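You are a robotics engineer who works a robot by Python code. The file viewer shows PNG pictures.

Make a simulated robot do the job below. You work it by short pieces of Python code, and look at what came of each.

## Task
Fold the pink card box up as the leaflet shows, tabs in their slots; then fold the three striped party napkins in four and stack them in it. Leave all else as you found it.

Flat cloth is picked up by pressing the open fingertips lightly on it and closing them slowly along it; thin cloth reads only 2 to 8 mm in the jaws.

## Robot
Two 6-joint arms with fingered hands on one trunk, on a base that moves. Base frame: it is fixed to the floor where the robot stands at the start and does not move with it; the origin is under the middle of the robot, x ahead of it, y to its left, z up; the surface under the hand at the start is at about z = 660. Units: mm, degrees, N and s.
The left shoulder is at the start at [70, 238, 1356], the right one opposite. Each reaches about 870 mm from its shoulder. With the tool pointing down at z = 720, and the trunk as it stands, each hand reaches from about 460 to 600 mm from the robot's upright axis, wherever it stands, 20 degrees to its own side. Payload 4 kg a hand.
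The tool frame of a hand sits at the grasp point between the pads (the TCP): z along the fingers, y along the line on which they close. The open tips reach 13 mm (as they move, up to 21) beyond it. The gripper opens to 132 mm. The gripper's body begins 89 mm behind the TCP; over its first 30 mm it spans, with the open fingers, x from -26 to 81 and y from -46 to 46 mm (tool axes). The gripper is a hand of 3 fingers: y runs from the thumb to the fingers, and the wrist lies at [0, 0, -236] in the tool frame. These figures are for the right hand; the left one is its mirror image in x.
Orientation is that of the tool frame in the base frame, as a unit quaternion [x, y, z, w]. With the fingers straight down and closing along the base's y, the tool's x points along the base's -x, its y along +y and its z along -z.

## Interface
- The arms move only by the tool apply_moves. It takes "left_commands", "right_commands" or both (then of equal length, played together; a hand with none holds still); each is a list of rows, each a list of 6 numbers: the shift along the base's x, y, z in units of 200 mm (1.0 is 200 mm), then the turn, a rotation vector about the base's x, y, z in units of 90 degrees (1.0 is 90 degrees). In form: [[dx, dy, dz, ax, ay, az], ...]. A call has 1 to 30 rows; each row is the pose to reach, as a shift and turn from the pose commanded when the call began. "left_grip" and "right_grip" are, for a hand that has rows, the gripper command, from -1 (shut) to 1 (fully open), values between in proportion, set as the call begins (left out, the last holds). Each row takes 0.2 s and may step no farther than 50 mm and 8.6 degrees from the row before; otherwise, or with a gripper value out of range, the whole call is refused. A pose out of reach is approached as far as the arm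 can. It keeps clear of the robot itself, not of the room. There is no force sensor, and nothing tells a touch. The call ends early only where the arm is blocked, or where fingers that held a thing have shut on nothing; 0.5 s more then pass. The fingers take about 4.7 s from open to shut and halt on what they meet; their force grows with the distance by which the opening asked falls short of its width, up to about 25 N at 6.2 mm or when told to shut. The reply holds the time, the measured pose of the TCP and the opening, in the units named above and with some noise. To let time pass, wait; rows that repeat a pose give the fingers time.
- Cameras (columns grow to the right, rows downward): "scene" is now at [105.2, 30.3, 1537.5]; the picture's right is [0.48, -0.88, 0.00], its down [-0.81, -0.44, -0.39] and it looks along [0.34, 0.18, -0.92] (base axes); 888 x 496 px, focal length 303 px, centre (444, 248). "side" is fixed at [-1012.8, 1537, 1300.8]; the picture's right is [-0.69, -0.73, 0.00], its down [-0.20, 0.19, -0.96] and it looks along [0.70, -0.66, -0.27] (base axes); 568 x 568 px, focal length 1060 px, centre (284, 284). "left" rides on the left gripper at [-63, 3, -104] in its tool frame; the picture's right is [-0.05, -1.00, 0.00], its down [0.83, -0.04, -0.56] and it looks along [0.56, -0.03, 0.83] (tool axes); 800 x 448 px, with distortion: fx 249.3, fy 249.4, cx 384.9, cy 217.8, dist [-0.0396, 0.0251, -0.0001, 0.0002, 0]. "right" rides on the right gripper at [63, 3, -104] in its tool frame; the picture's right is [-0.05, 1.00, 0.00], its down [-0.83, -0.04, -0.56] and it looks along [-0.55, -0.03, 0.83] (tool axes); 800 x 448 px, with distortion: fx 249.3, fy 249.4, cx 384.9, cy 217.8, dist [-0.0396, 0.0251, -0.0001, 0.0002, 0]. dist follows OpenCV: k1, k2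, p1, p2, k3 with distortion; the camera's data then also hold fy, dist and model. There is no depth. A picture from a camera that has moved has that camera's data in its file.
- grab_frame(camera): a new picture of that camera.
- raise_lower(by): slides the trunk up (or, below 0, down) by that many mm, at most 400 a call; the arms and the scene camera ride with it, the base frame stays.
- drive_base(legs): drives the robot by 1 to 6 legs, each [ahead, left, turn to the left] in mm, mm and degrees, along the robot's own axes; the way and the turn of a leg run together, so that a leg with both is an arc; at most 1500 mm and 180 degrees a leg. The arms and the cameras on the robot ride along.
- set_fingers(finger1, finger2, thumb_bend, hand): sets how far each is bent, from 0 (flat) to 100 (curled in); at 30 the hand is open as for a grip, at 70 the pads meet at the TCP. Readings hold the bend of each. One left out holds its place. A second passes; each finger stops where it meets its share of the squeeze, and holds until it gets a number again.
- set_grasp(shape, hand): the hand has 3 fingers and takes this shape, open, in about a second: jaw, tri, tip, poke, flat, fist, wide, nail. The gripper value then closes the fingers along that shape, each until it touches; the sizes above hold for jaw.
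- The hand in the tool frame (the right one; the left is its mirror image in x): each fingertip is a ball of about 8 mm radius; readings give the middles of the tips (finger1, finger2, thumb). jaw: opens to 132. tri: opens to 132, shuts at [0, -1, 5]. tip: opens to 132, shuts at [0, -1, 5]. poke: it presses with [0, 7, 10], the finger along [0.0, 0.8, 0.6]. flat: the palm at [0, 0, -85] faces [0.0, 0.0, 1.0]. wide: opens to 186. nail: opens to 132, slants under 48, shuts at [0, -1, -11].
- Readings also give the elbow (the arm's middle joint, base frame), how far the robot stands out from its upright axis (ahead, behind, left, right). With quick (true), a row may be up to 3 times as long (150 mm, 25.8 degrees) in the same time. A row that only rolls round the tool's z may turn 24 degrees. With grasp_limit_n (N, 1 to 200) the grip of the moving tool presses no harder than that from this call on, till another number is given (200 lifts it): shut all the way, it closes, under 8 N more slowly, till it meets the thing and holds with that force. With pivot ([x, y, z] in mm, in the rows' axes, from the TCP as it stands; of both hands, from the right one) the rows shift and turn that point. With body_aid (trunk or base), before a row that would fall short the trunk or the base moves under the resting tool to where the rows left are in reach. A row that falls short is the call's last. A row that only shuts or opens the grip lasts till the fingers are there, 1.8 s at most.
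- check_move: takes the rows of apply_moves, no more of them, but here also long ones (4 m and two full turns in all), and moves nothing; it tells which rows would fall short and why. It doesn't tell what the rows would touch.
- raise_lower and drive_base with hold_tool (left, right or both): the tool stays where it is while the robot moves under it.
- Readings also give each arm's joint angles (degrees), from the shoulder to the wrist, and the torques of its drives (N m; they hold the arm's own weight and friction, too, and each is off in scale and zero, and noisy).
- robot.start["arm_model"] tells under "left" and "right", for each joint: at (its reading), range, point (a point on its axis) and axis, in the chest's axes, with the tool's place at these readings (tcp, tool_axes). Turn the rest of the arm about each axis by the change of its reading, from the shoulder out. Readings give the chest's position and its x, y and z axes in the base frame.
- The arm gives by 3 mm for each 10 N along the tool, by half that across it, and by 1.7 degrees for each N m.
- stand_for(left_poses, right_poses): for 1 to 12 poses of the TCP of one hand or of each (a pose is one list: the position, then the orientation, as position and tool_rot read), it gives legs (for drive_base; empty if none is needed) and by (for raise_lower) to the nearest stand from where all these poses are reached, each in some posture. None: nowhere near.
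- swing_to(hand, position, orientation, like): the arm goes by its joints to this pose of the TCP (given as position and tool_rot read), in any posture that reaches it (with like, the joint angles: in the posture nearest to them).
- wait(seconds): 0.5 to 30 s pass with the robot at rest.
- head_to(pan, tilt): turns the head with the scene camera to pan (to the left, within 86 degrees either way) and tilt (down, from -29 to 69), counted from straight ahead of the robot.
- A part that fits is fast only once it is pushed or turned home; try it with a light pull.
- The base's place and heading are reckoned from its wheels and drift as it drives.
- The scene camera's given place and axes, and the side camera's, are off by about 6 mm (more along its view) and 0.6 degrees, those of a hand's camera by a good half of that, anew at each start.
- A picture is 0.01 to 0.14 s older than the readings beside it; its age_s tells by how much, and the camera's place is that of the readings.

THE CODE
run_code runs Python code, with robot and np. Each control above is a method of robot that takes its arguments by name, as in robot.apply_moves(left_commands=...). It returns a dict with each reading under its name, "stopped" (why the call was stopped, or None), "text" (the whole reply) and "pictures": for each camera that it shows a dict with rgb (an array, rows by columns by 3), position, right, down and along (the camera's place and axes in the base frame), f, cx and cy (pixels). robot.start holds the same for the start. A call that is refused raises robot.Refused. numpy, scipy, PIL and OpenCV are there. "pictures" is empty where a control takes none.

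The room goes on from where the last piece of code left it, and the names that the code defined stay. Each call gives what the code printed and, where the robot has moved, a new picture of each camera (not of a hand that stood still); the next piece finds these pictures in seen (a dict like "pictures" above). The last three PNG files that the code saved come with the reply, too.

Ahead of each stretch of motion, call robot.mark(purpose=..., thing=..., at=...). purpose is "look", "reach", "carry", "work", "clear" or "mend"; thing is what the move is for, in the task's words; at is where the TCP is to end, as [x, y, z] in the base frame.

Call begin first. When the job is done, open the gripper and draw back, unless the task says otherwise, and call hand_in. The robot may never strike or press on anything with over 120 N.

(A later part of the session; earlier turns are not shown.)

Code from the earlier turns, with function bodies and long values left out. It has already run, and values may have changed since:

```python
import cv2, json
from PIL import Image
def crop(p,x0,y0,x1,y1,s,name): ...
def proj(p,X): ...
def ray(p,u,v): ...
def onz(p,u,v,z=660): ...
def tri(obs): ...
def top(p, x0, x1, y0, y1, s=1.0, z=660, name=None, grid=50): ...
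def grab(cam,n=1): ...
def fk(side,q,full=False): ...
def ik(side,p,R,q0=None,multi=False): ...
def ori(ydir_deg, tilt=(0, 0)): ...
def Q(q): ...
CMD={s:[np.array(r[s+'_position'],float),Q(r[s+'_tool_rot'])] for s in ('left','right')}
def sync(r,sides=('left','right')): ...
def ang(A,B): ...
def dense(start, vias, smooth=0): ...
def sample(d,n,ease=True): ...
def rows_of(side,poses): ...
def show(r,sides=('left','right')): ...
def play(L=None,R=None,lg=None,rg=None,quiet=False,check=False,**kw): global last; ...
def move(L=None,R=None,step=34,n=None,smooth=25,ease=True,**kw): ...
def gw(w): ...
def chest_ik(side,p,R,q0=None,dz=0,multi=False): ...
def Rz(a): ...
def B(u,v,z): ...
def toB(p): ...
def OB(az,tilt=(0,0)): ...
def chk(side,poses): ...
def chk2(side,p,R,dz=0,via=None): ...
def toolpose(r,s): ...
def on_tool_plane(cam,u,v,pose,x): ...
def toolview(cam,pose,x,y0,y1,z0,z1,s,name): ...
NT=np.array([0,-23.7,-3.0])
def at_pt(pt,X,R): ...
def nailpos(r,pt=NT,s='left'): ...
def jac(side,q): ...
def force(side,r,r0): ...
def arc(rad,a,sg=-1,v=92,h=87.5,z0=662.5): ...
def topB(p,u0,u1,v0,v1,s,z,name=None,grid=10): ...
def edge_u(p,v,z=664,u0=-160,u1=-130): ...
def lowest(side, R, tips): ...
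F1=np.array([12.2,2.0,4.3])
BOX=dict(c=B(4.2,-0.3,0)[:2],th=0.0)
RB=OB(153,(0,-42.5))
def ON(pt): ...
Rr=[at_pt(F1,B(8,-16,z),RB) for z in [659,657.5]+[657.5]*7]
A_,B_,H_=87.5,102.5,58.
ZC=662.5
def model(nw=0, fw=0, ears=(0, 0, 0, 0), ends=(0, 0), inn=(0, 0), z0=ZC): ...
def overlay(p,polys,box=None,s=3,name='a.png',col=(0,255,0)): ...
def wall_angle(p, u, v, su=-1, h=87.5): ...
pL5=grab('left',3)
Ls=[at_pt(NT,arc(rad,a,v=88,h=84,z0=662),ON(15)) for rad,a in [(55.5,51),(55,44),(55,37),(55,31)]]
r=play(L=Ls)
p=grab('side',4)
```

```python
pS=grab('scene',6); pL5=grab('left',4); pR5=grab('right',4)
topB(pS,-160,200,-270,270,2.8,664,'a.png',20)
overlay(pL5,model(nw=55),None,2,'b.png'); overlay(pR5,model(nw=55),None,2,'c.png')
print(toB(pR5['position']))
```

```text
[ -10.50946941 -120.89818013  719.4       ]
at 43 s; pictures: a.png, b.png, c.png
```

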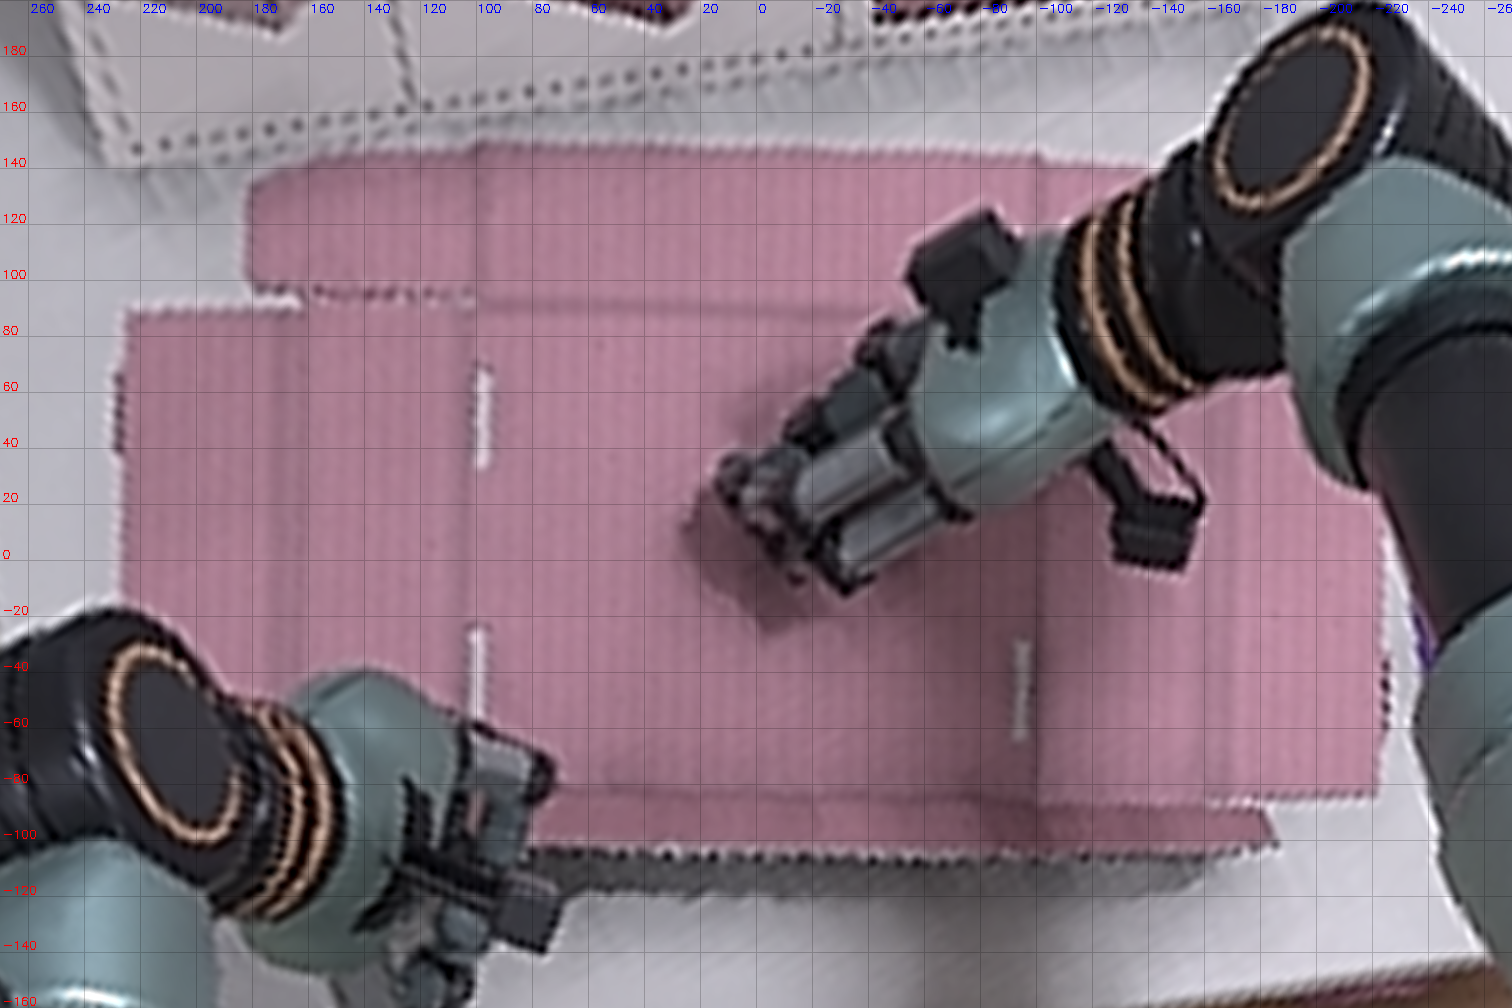

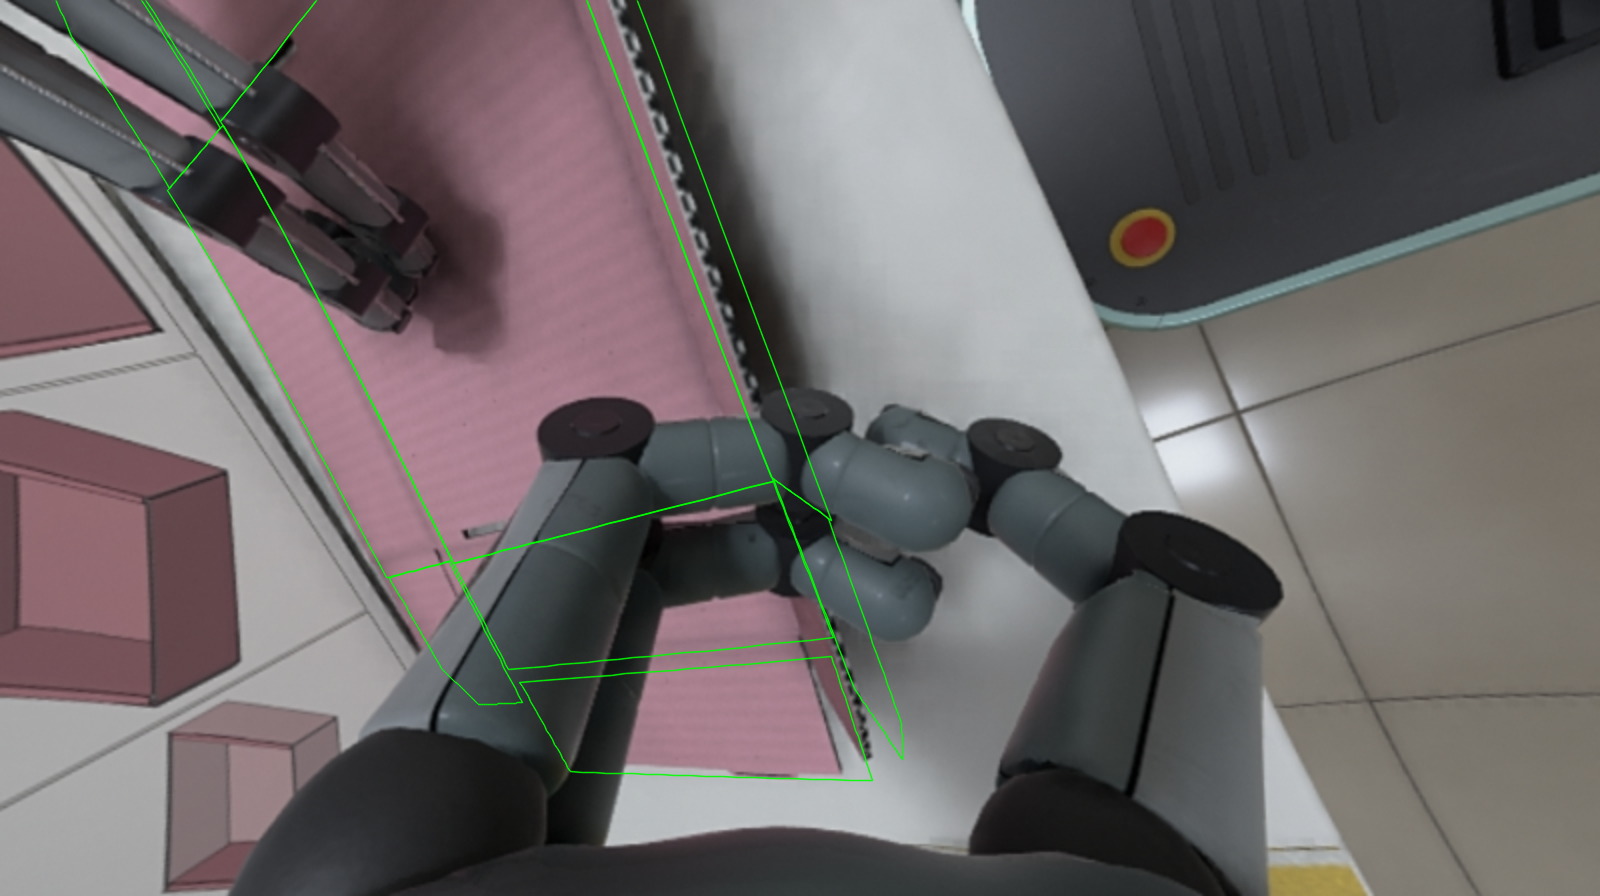

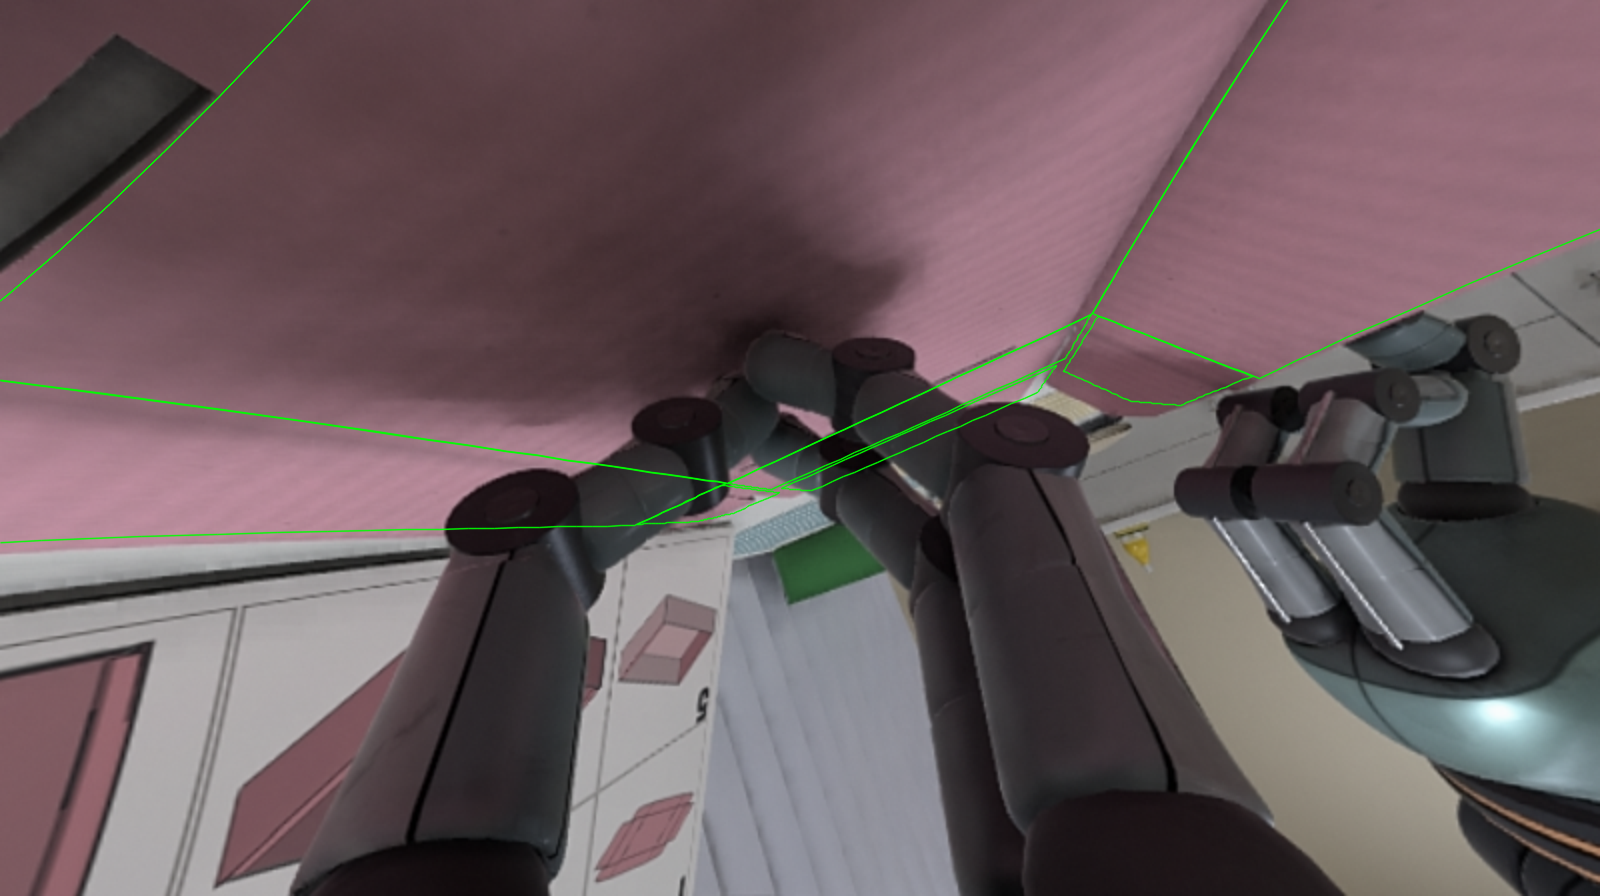

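```python
BOX=dict(c=B(5,0,0)[:2],th=-1.2)
def ONp(pt): return Rz(1.2)@ON(pt)
angs=[(52,42,15),(50,56,15),(48,72,14),(47,88,13),(47,104,11),(47,119,9),(47,133,7),(47,145,5),(47,155,4),(47,162,3),(47,164,3)]
Ls=[at_pt(NT,arc(rad,a,v=86,h=86,z0=663),ONp(pt)) for rad,a,pt in angs]
print(chk('left',Ls))
robot.mark(purpose="work",thing="pink card box, near long wall",at=list(Ls[-1][0]))
r=play(L=Ls); print('nail',nailpos(r))
p=grab('side',4); crop(p,135,265,385,380,6,'c.png')
pa=grab('left',3); pb=grab('right',3); overlay(pb,model(nw=158),None,1.5,'a.png')
```

```text
every row is in reach
left [406.1, 299.8, 687.2] err [-6.5 -1.4 10.3] 1.7deg w 17.3 q [9.1, -7.9, 0.0, 69.4, 12.5, -81.3, -30.4] tq [13.81, 2.61, 0.43, 2.25, -1.42, 4.56, -0.69] tips [[-12.2, -21.8, -44.4], [12.4, -22.0, -43.9], [0.2, -31.9, -16.7]]
chest [-33.4, 184.3, 1305.8] t 45.8
nail [-47.5  84.1 686.9]
at 46 s; pictures: scene, left, side, c.png, a.png
```

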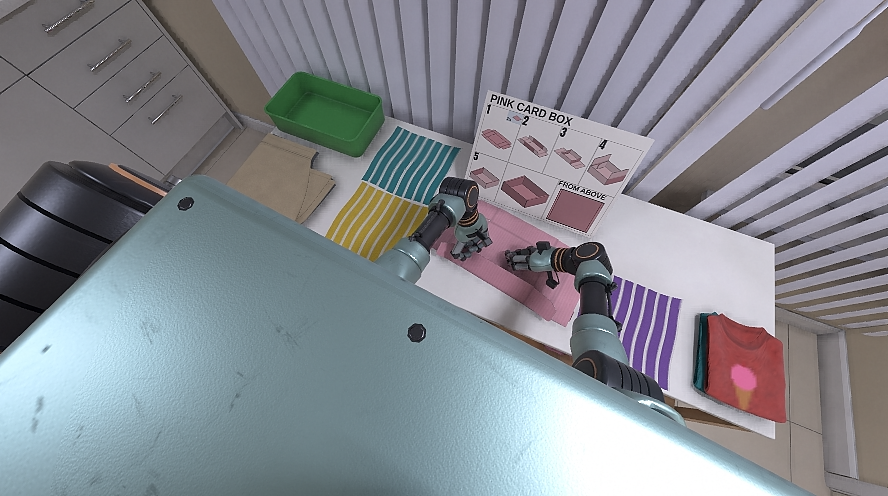

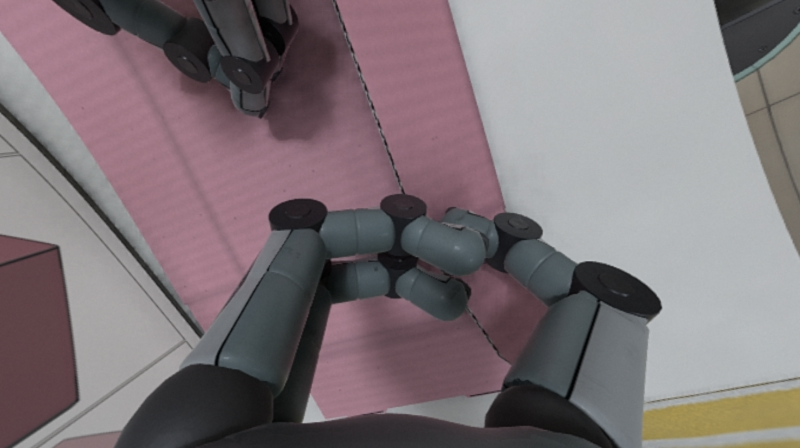

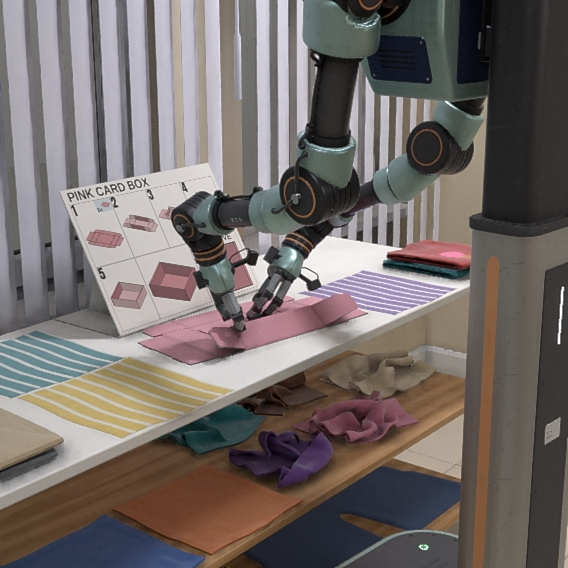

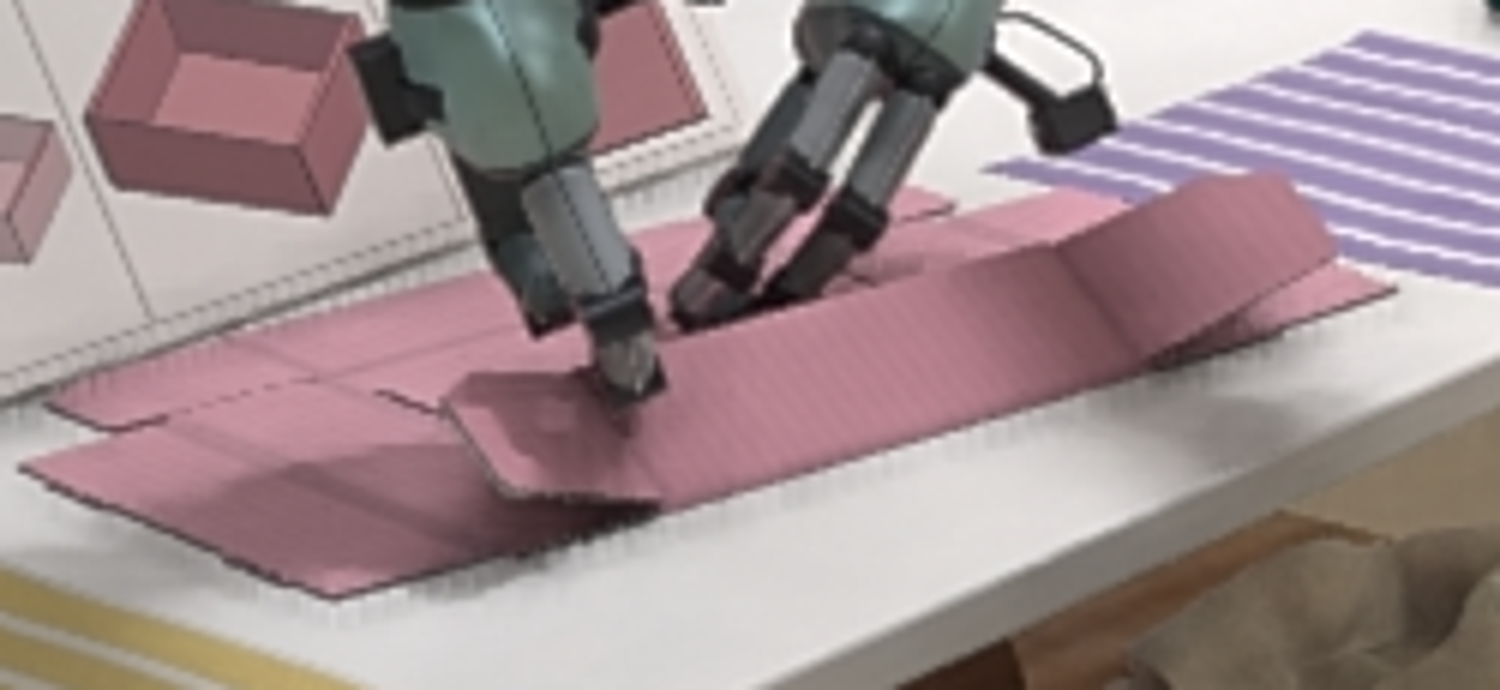

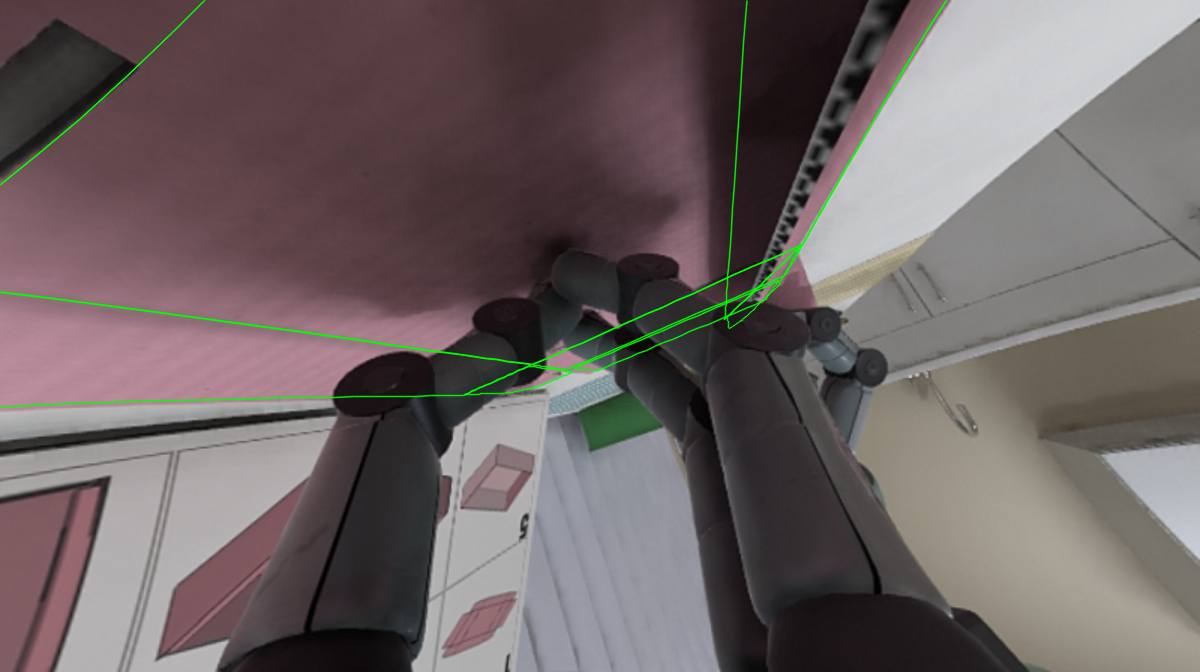

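```python
print([wall_angle(pa,*uv,h=86) for uv in [(336,2),(373,107),(402,192)]])
angs=[(47,150,5),(47,136,7),(47,121,9),(48,105,11),(50,89,12),(53,73,13),(56,60,13)]
Ls=[at_pt(NT,arc(rad,a,v=86,h=86,z0=663),ONp(pt)) for rad,a,pt in angs]
robot.mark(purpose="clear",thing="pink card box, near long wall",at=list(Ls[-1][0]))
r=play(L=Ls); print('nail',nailpos(r))
p=grab('side',4); crop(p,135,265,385,380,6,'c.png')
pa=grab('left',3); pb=grab('right',3); overlay(pb,model(nw=80),None,1.5,'a.png'); overlay(pa,model(nw=80),None,1.5,'b.png')
```

```text
[[(-151.7, -45), (142.9, -8)], [(-154.3, 18), (144.6, 31)], [(-158.2, 75), (147.1, 68)]]
left [339.0, 304.2, 715.3] err [-0.3  0.7 -1. ] 0.2deg w 20.2 q [-13.2, -8.6, 0.0, 97.8, 14.9, -77.1, -35.7] tq [5.44, -2.79, 0.46, 3.98, 0.28, 0.06, -0.07] tips [[-12.2, -21.8, -44.4], [12.4, -22.0, -43.9], [-0.2, -29.1, -11.9]]
chest [-28.2, 185.3, 1305.6] t 47.6
nail [-114.4   86.6  710.5]
at 48 s; pictures: scene, left, side, c.png, a.png, b.png
```

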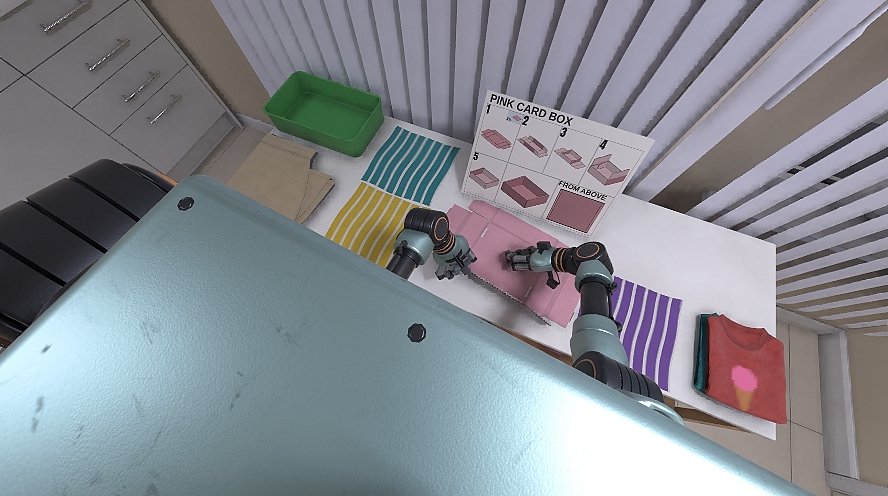

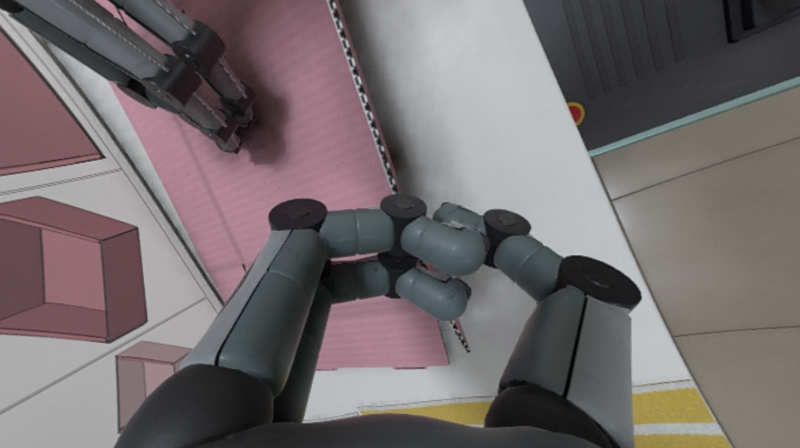

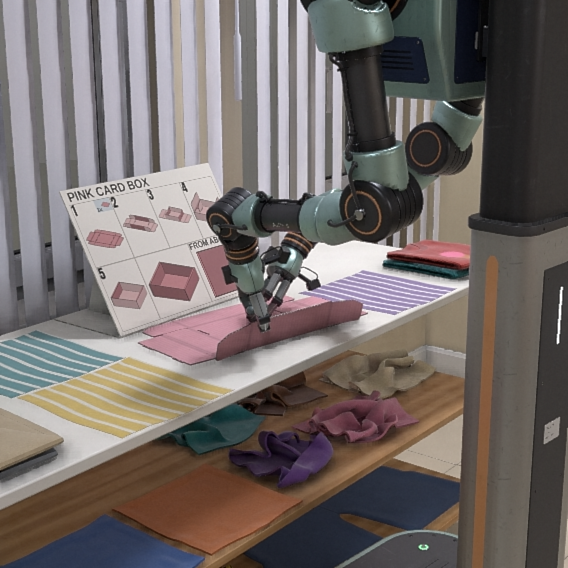

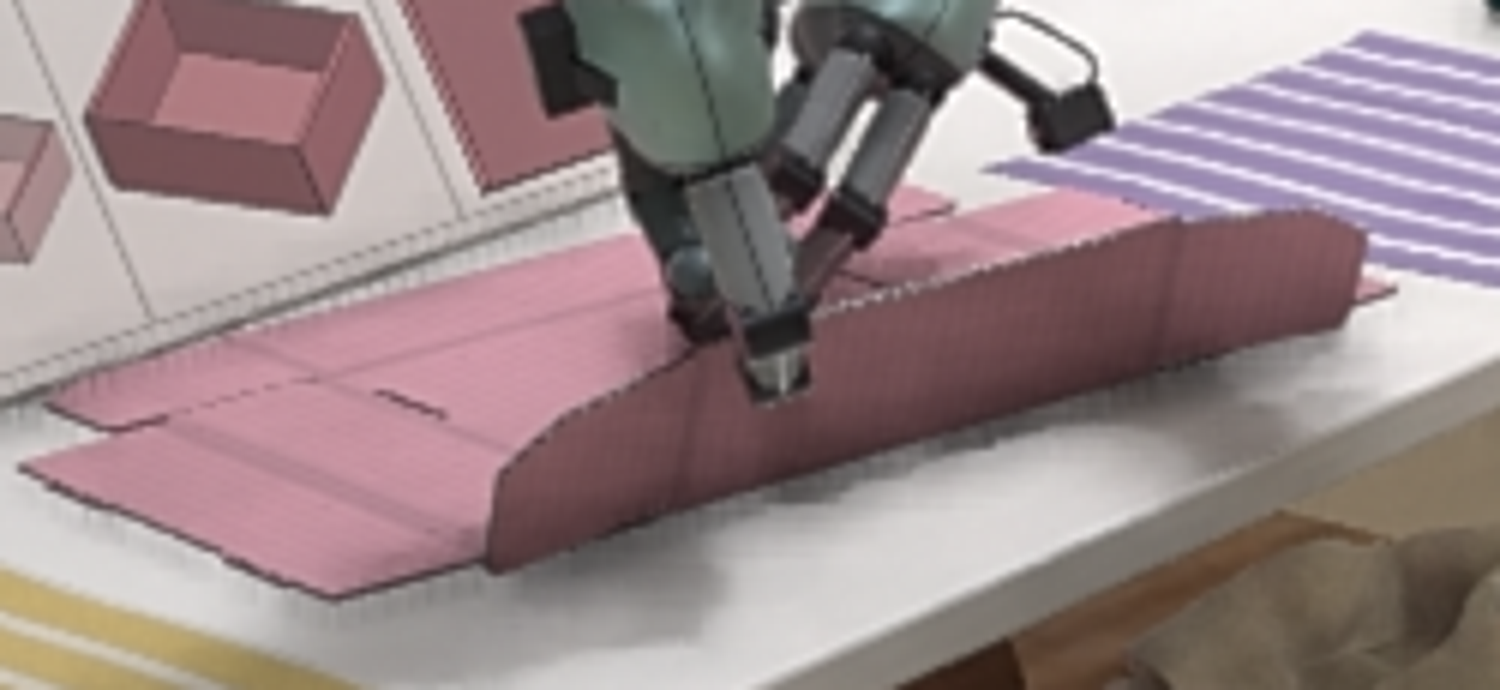

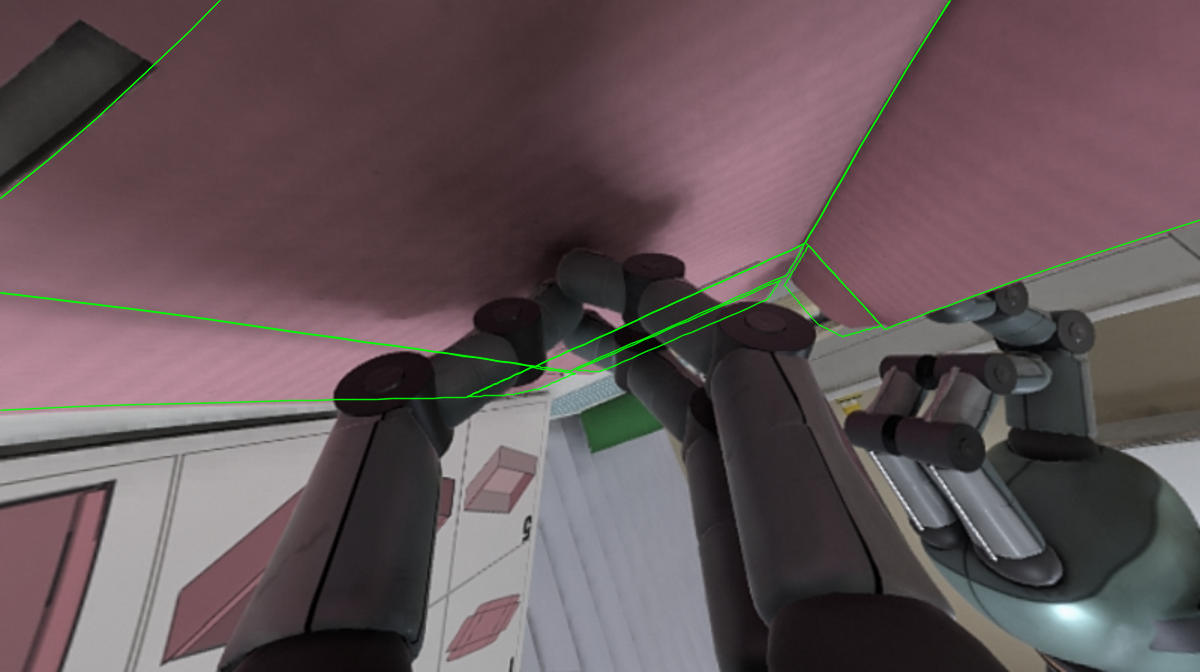

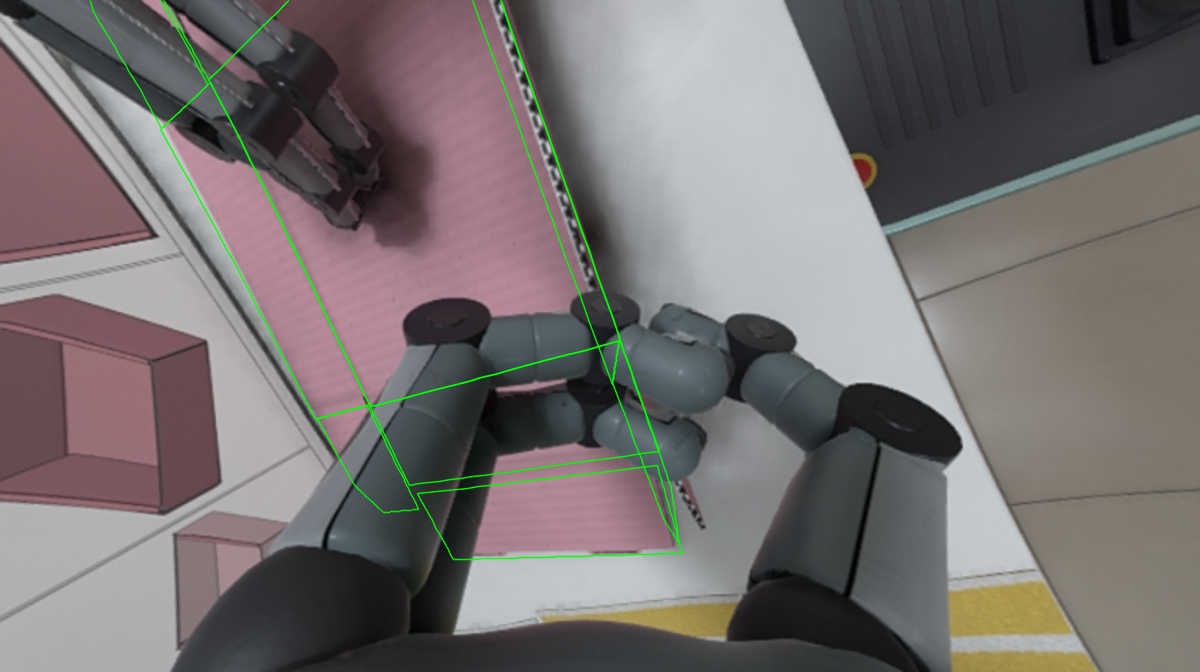

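```python
def OBaz(az,tx,ty): return OB(az,(tx,ty))
Lp=[at_pt(NT,B(-112,82,728),OB(-42,(-8,25))),at_pt(NT,B(-90,65,734),OB(-95,(-5,31))),at_pt(NT,B(-78,48,728),OB(-135,(-3,34))),at_pt(NT,B(-80,45,705),OB(-150,(-2,35)))]
Rp=[at_pt(F1,B(4,-18,682),RB),at_pt(F1,B(-10,-35,685),OB(155,(0,-42)))]
move(L=Lp,R=Rp,n=18,smooth=8,check=True,ease=False)
for X in (B(-80,45,705),B(-160,45,705)):
    print(chk('left',[Lp[1],Lp[2],at_pt(NT,X,OB(-150,(-2,35)))]),chest_ik('left',*at_pt(NT,X,OB(-150,(-2,35))),q0=[-10,-8,0,90,20,-80,-160])[1].round())
```

```text
every row is in reach
left fingertips at the last pose, as now bent (base frame): [[344.0, 304.0, 732.0], [356.0, 287.0, 745.0], [357.0, 280.0, 711.0]]
right fingertips at the last pose, as now bent (base frame): [[419.0, 190.0, 687.0], [430.0, 208.0, 700.0], [433.0, 196.0, 691.0]]
every row is in reach [  -7.   -7.    0.   87.   29.  -82. -159.]
every row is in reach [ -21.   -7.    0.   99.   29.  -81. -162.]
at 48 s; pictures: scene, side
```

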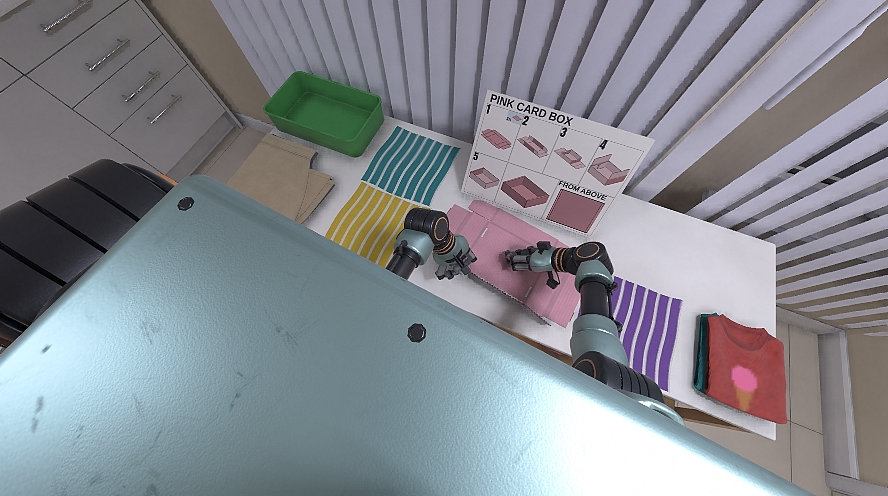

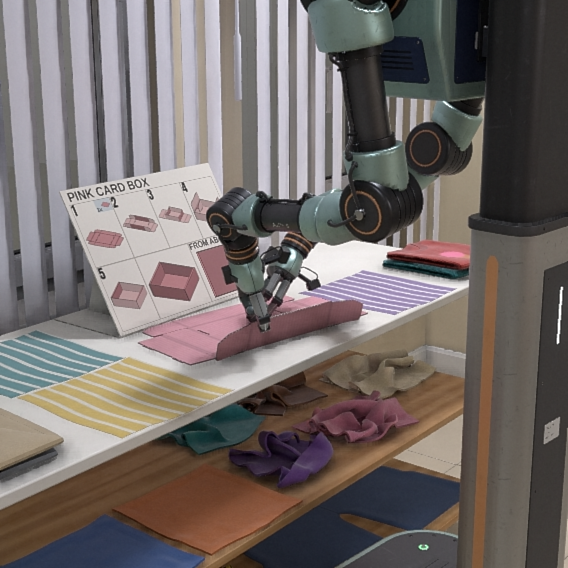

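```python
RP=OB(-150,(-2,35))
robot.mark(purpose="reach",thing="pink card box, near long wall from inside",at=list(Lp[-1][0]))
r=move(L=Lp,R=Rp,n=18,smooth=8,ease=False,quiet=True)
tg=at_pt(NT,B(-158,43,705),RP)
robot.mark(purpose="carry",thing="pink card box, away from the leaflet",at=list(tg[0]))
r=move(L=[tg],R=[at_pt(F1,B(-45,-42,685),OB(157,(0,-43)))],n=9)
pS=grab('scene',6); topB(pS,-200,160,-270,270,2.8,664,'a.png',20)
p=grab('side',4); crop(p,135,265,400,390,5.5,'c.png')
```

```text
left [253.4, 261.2, 707.7] err [ 0.5  0.2 -1. ] 0.2deg w 19.7 q [-21.2, -7.6, 0.0, 98.8, 28.2, -81.1, -162.0] tq [2.01, -1.35, 0.5, 4.0, 0.43, -0.19, 0.02] tips [[-11.6, -20.8, -42.9], [12.4, -22.0, -43.9], [-0.2, -29.1, -11.9]]
right [392.1, 189.1, 695.7] err [ 0.6 -0.3  0.4] 0.2deg w 0.0 q [2.5, -7.6, 0.0, 70.4, 37.1, -73.3, -164.2] tq [6.06, -3.15, 0.0, 5.6, 0.58, -0.07, -0.03] tips [[12.3, 2.0, 3.9], [-12.0, 3.6, 4.7], [-0.3, -7.7, 2.1]]
chest [-24.9, 185.5, 1305.5] t 54.5
at 55 s; pictures: scene, right, left, side, a.png, c.png
```

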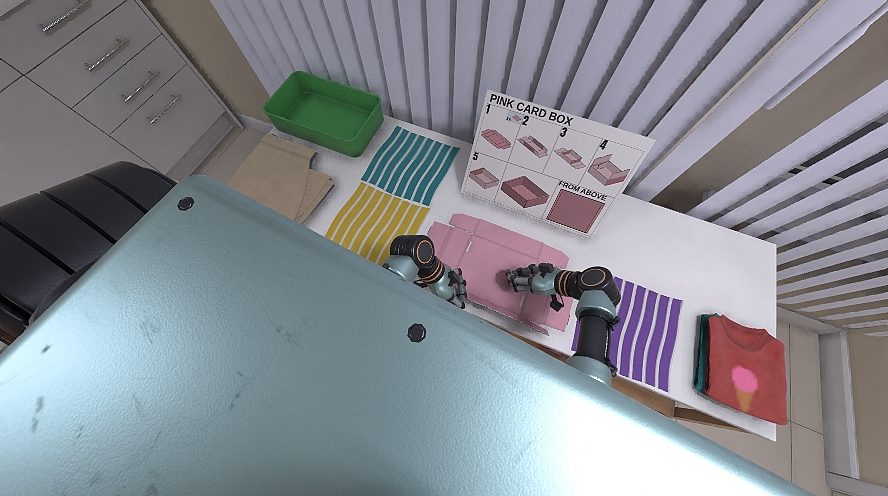

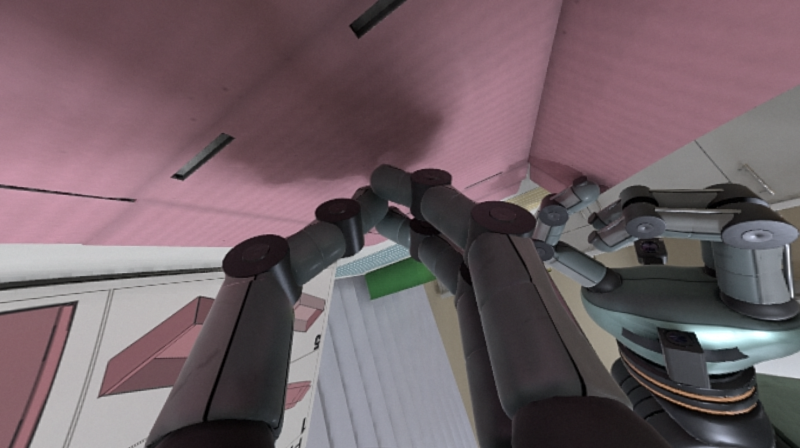

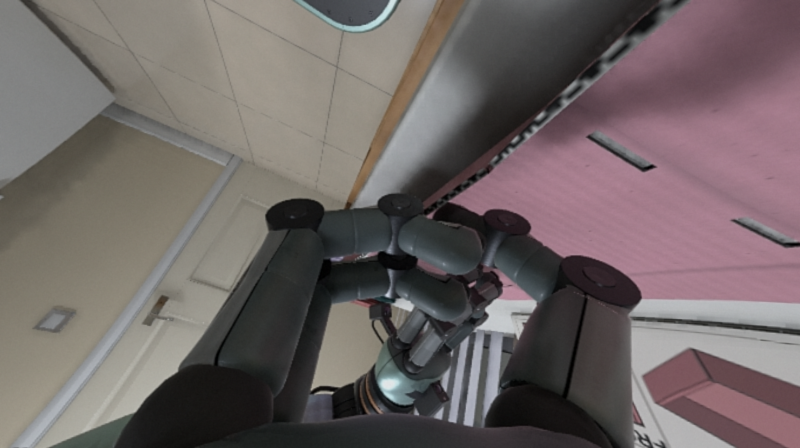

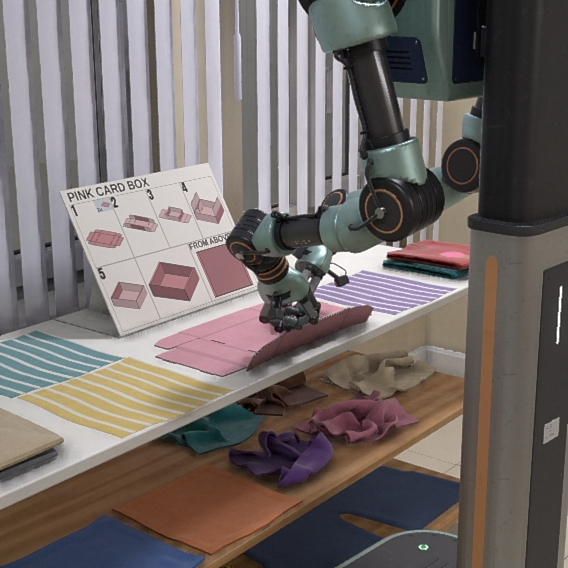

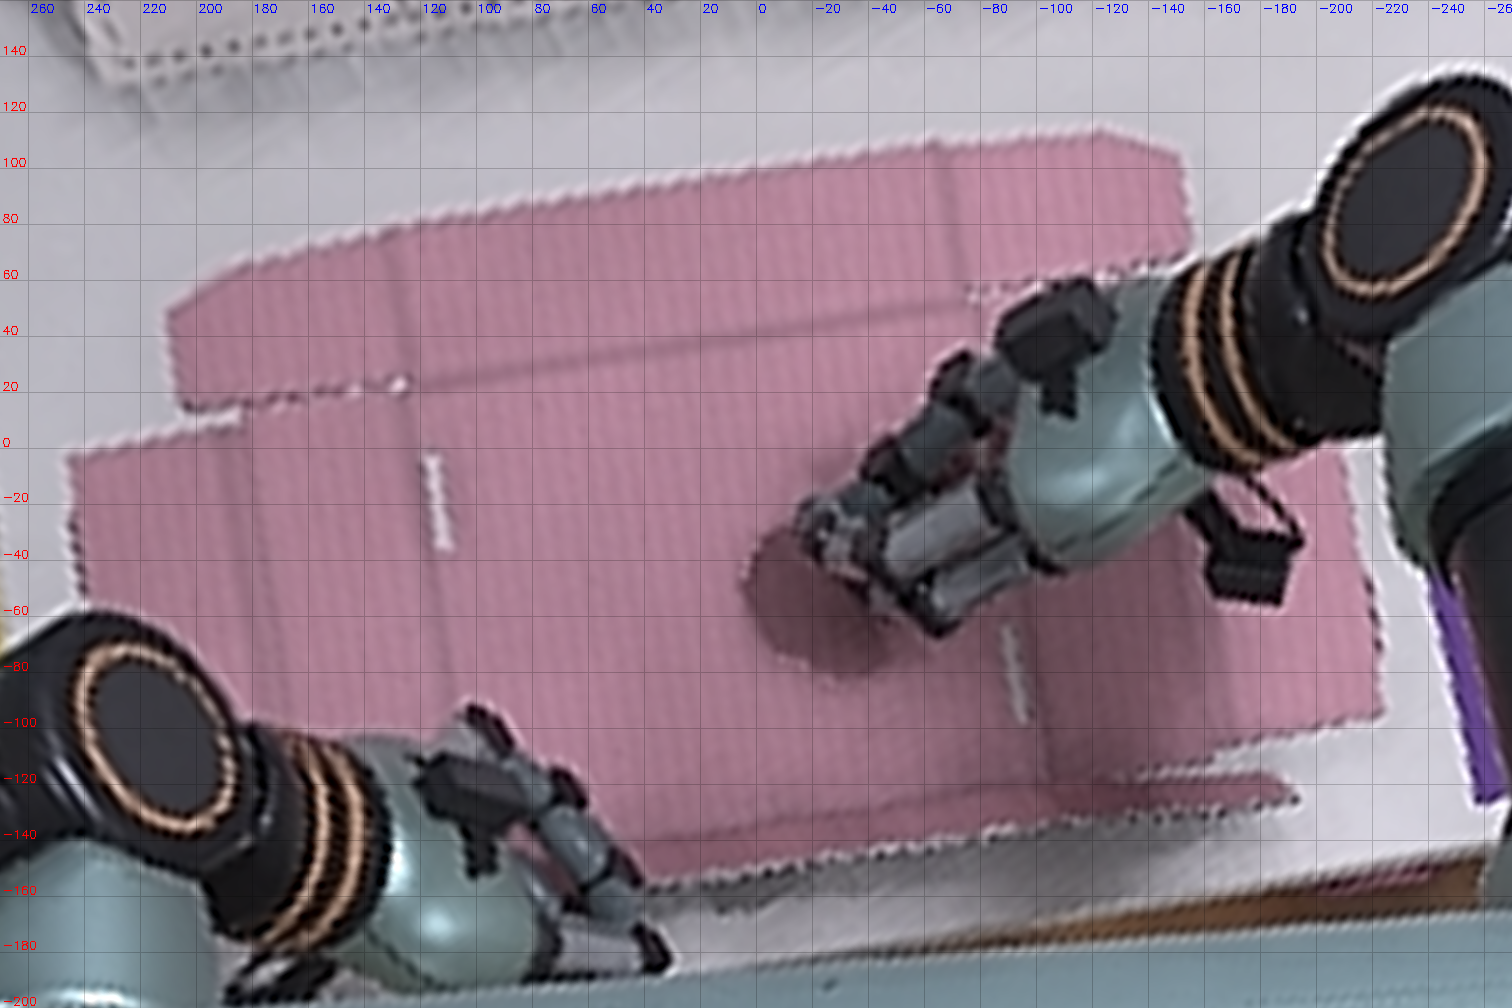

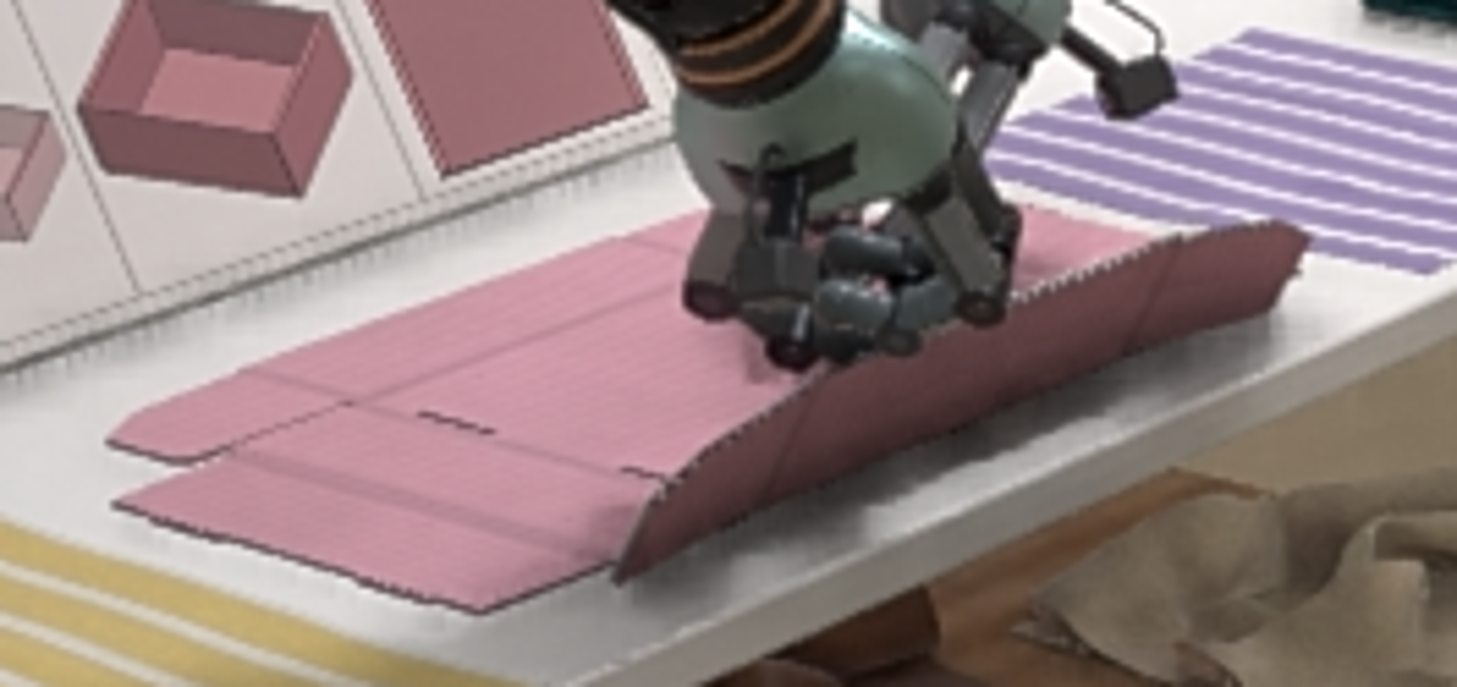

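```python
BOX=dict(c=B(-45.5,9,0)[:2],th=7.1); print(BOX)
def OF(pt,side=20): return OB(-152,(-3.5+pt,side+pt*0.17))
for dz in (-60,-80,-100):
    print(dz)
    for nm,X,R in [('start',B(153,62,661),OF(0)),('lift',B(137,62,677),OF(20)),('60',B(112,62,706),OF(18,22)),('90',B(87,62,710),OF(12,26)),('140',B(52,62,693),OF(4,30))]:
        pp=at_pt(NT,X,R); e,q=chest_ik('left',pp[0]-[0,0,dz],R,q0=[20,-8,0,60,20,-80,-150]); print('  ',nm,round(e,1),q.round())
    for ty in (-43,-46):
        pp=at_pt(F1,B(-22,-50,661),OB(150,(0,ty))); e,q=chest_ik('right',pp[0]-[0,0,dz],pp[1]); print('   hold',ty,round(e,1),q.round())
```

```text
{'c': array([385.40793009, 235.84908639]), 'th': 7.1}
-60
   start 0.0 [  22.   -8.    0.   58.   13.  -75. -148.]
   lift 0.0 [  39.   -5.    0.   33.   22.  -86. -148.]
   60 0.0 [  27.   -5.    0.   59.   22.  -97. -144.]
   90 0.0 [  16.   -5.    0.   75.   24.  -96. -145.]
   140 0.0 [   3.   -5.    0.   87.   26.  -88. -148.]
   hold -43 0.0 [   2.   -8.    0.   77.   35.  -84. -159.]
   hold -46 0.0 [   3.   -7.    0.   75.   39.  -84. -160.]
-80
   start 0.0 [  21.   -8.    0.   64.   12.  -79. -147.]
   lift 0.0 [  36.   -5.    0.   41.   21.  -92. -146.]
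   60 0.0 [  26.   -5.    0.   63.   22. -101. -143.]
   90 0.0 [  16.   -5.    0.   79.   24. -100. -143.]
   140 0.0 [   3.   -5.    0.   90.   25.  -91. -146.]
   hold -43 0.0 [   1.   -9.    0.   82.   34.  -87. -157.]
   hold -46 0.0 [   2.   -7.    0.   80.   39.  -87. -158.]
-100
   start 0.0 [  20.   -8.    0.   68.   12.  -83. -146.]
   lift 0.0 [  35.   -5.    0.   48.   21.  -96. -144.]
   60 0.0 [  26.   -6.    0.   68.   22. -104. -141.]
   90 0.0 [  16.   -5.    0.   82.   24. -103. -142.]
   140 0.0 [   3.   -6.    0.   94.   25.  -95. -145.]
   hold -43 0.0 [   0.  -10.    0.   86.   33.  -90. -155.]
   hold -46 0.0 [   1.   -8.    0.   85.   38.  -90. -156.]
at 55 s; pictures: none, as the robot has not moved
```

```python
RB=OB(151,(0,-44))
x0=toB(CMD['left'][0]+CMD['left'][1]@NT); print(x0)
Lp=[at_pt(NT,B(x0[0]+18,x0[1],726),CMD['left'][1]),at_pt(NT,B(40,66,745),OF(0,27)),at_pt(NT,B(156,64,736),OF(0))]
Rp=[at_pt(F1,B(-22,-50,684),RB)]
move(L=Lp,R=Rp,n=11,smooth=20,check=True)
robot.mark(purpose="reach",thing="pink card box, far long wall",at=list(at_pt(NT,B(154,64,660),OF(0))[0]))
r=move(L=Lp,R=Rp,n=11,smooth=20,quiet=True)
r=robot.raise_lower(by=-60,hold_tool='right'); last=r; sync(r); show(r)
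print('nail',nailpos(r),'f1',nailpos(r,F1,'right'))
pa=grab('left',3); pb=grab('right',3); overlay(pb,model(nw=76),None,1.5,'a.png'); overlay(pa,model(nw=76),None,1.5,'b.png')
topB(pa,0,200,-110,190,4,664,'c.png',10);
```

```text
[-106.41354044   49.88394944  705.        ]
every row is in reach
left fingertips at the last pose, as now bent (base frame): [[520.0, 340.0, 769.0], [534.0, 323.0, 778.0], [536.0, 325.0, 743.0]]
right fingertips at the last pose, as now bent (base frame): [[370.0, 183.0, 685.0], [379.0, 201.0, 699.0], [383.0, 189.0, 689.0]]
left [513.8, 304.8, 675.7] err [0. 0. 0.] 0.0deg w 19.7 q [21.5, -7.6, 0.0, 62.4, 12.6, -78.3, -147.0] tq [14.86, -1.79, 0.47, 3.86, 0.24, 0.07, -0.08] tips [[-11.6, -20.8, -42.9], [12.4, -22.0, -43.9], [-0.2, -29.1, -11.9]]
right [377.5, 188.2, 694.3] err [0. 0. 0.] 0.0deg w 0.0 q [0.7, -8.6, 0.0, 83.2, 34.9, -87.8, -157.5] tq [6.58, -2.66, 0.04, 5.84, 0.72, 0.02, -0.07] tips [[12.3, 2.0, 3.9], [-12.0, 3.6, 4.7], [-0.3, -7.7, 2.1]]
chest [-23.7, 185.5, 1245.6] t 58.8
nail [156.7  64.3 675.9] f1 [-21.4 -50.4 684.5]
at 59 s; pictures: scene, right, left, side, a.png, b.png, c.png
```

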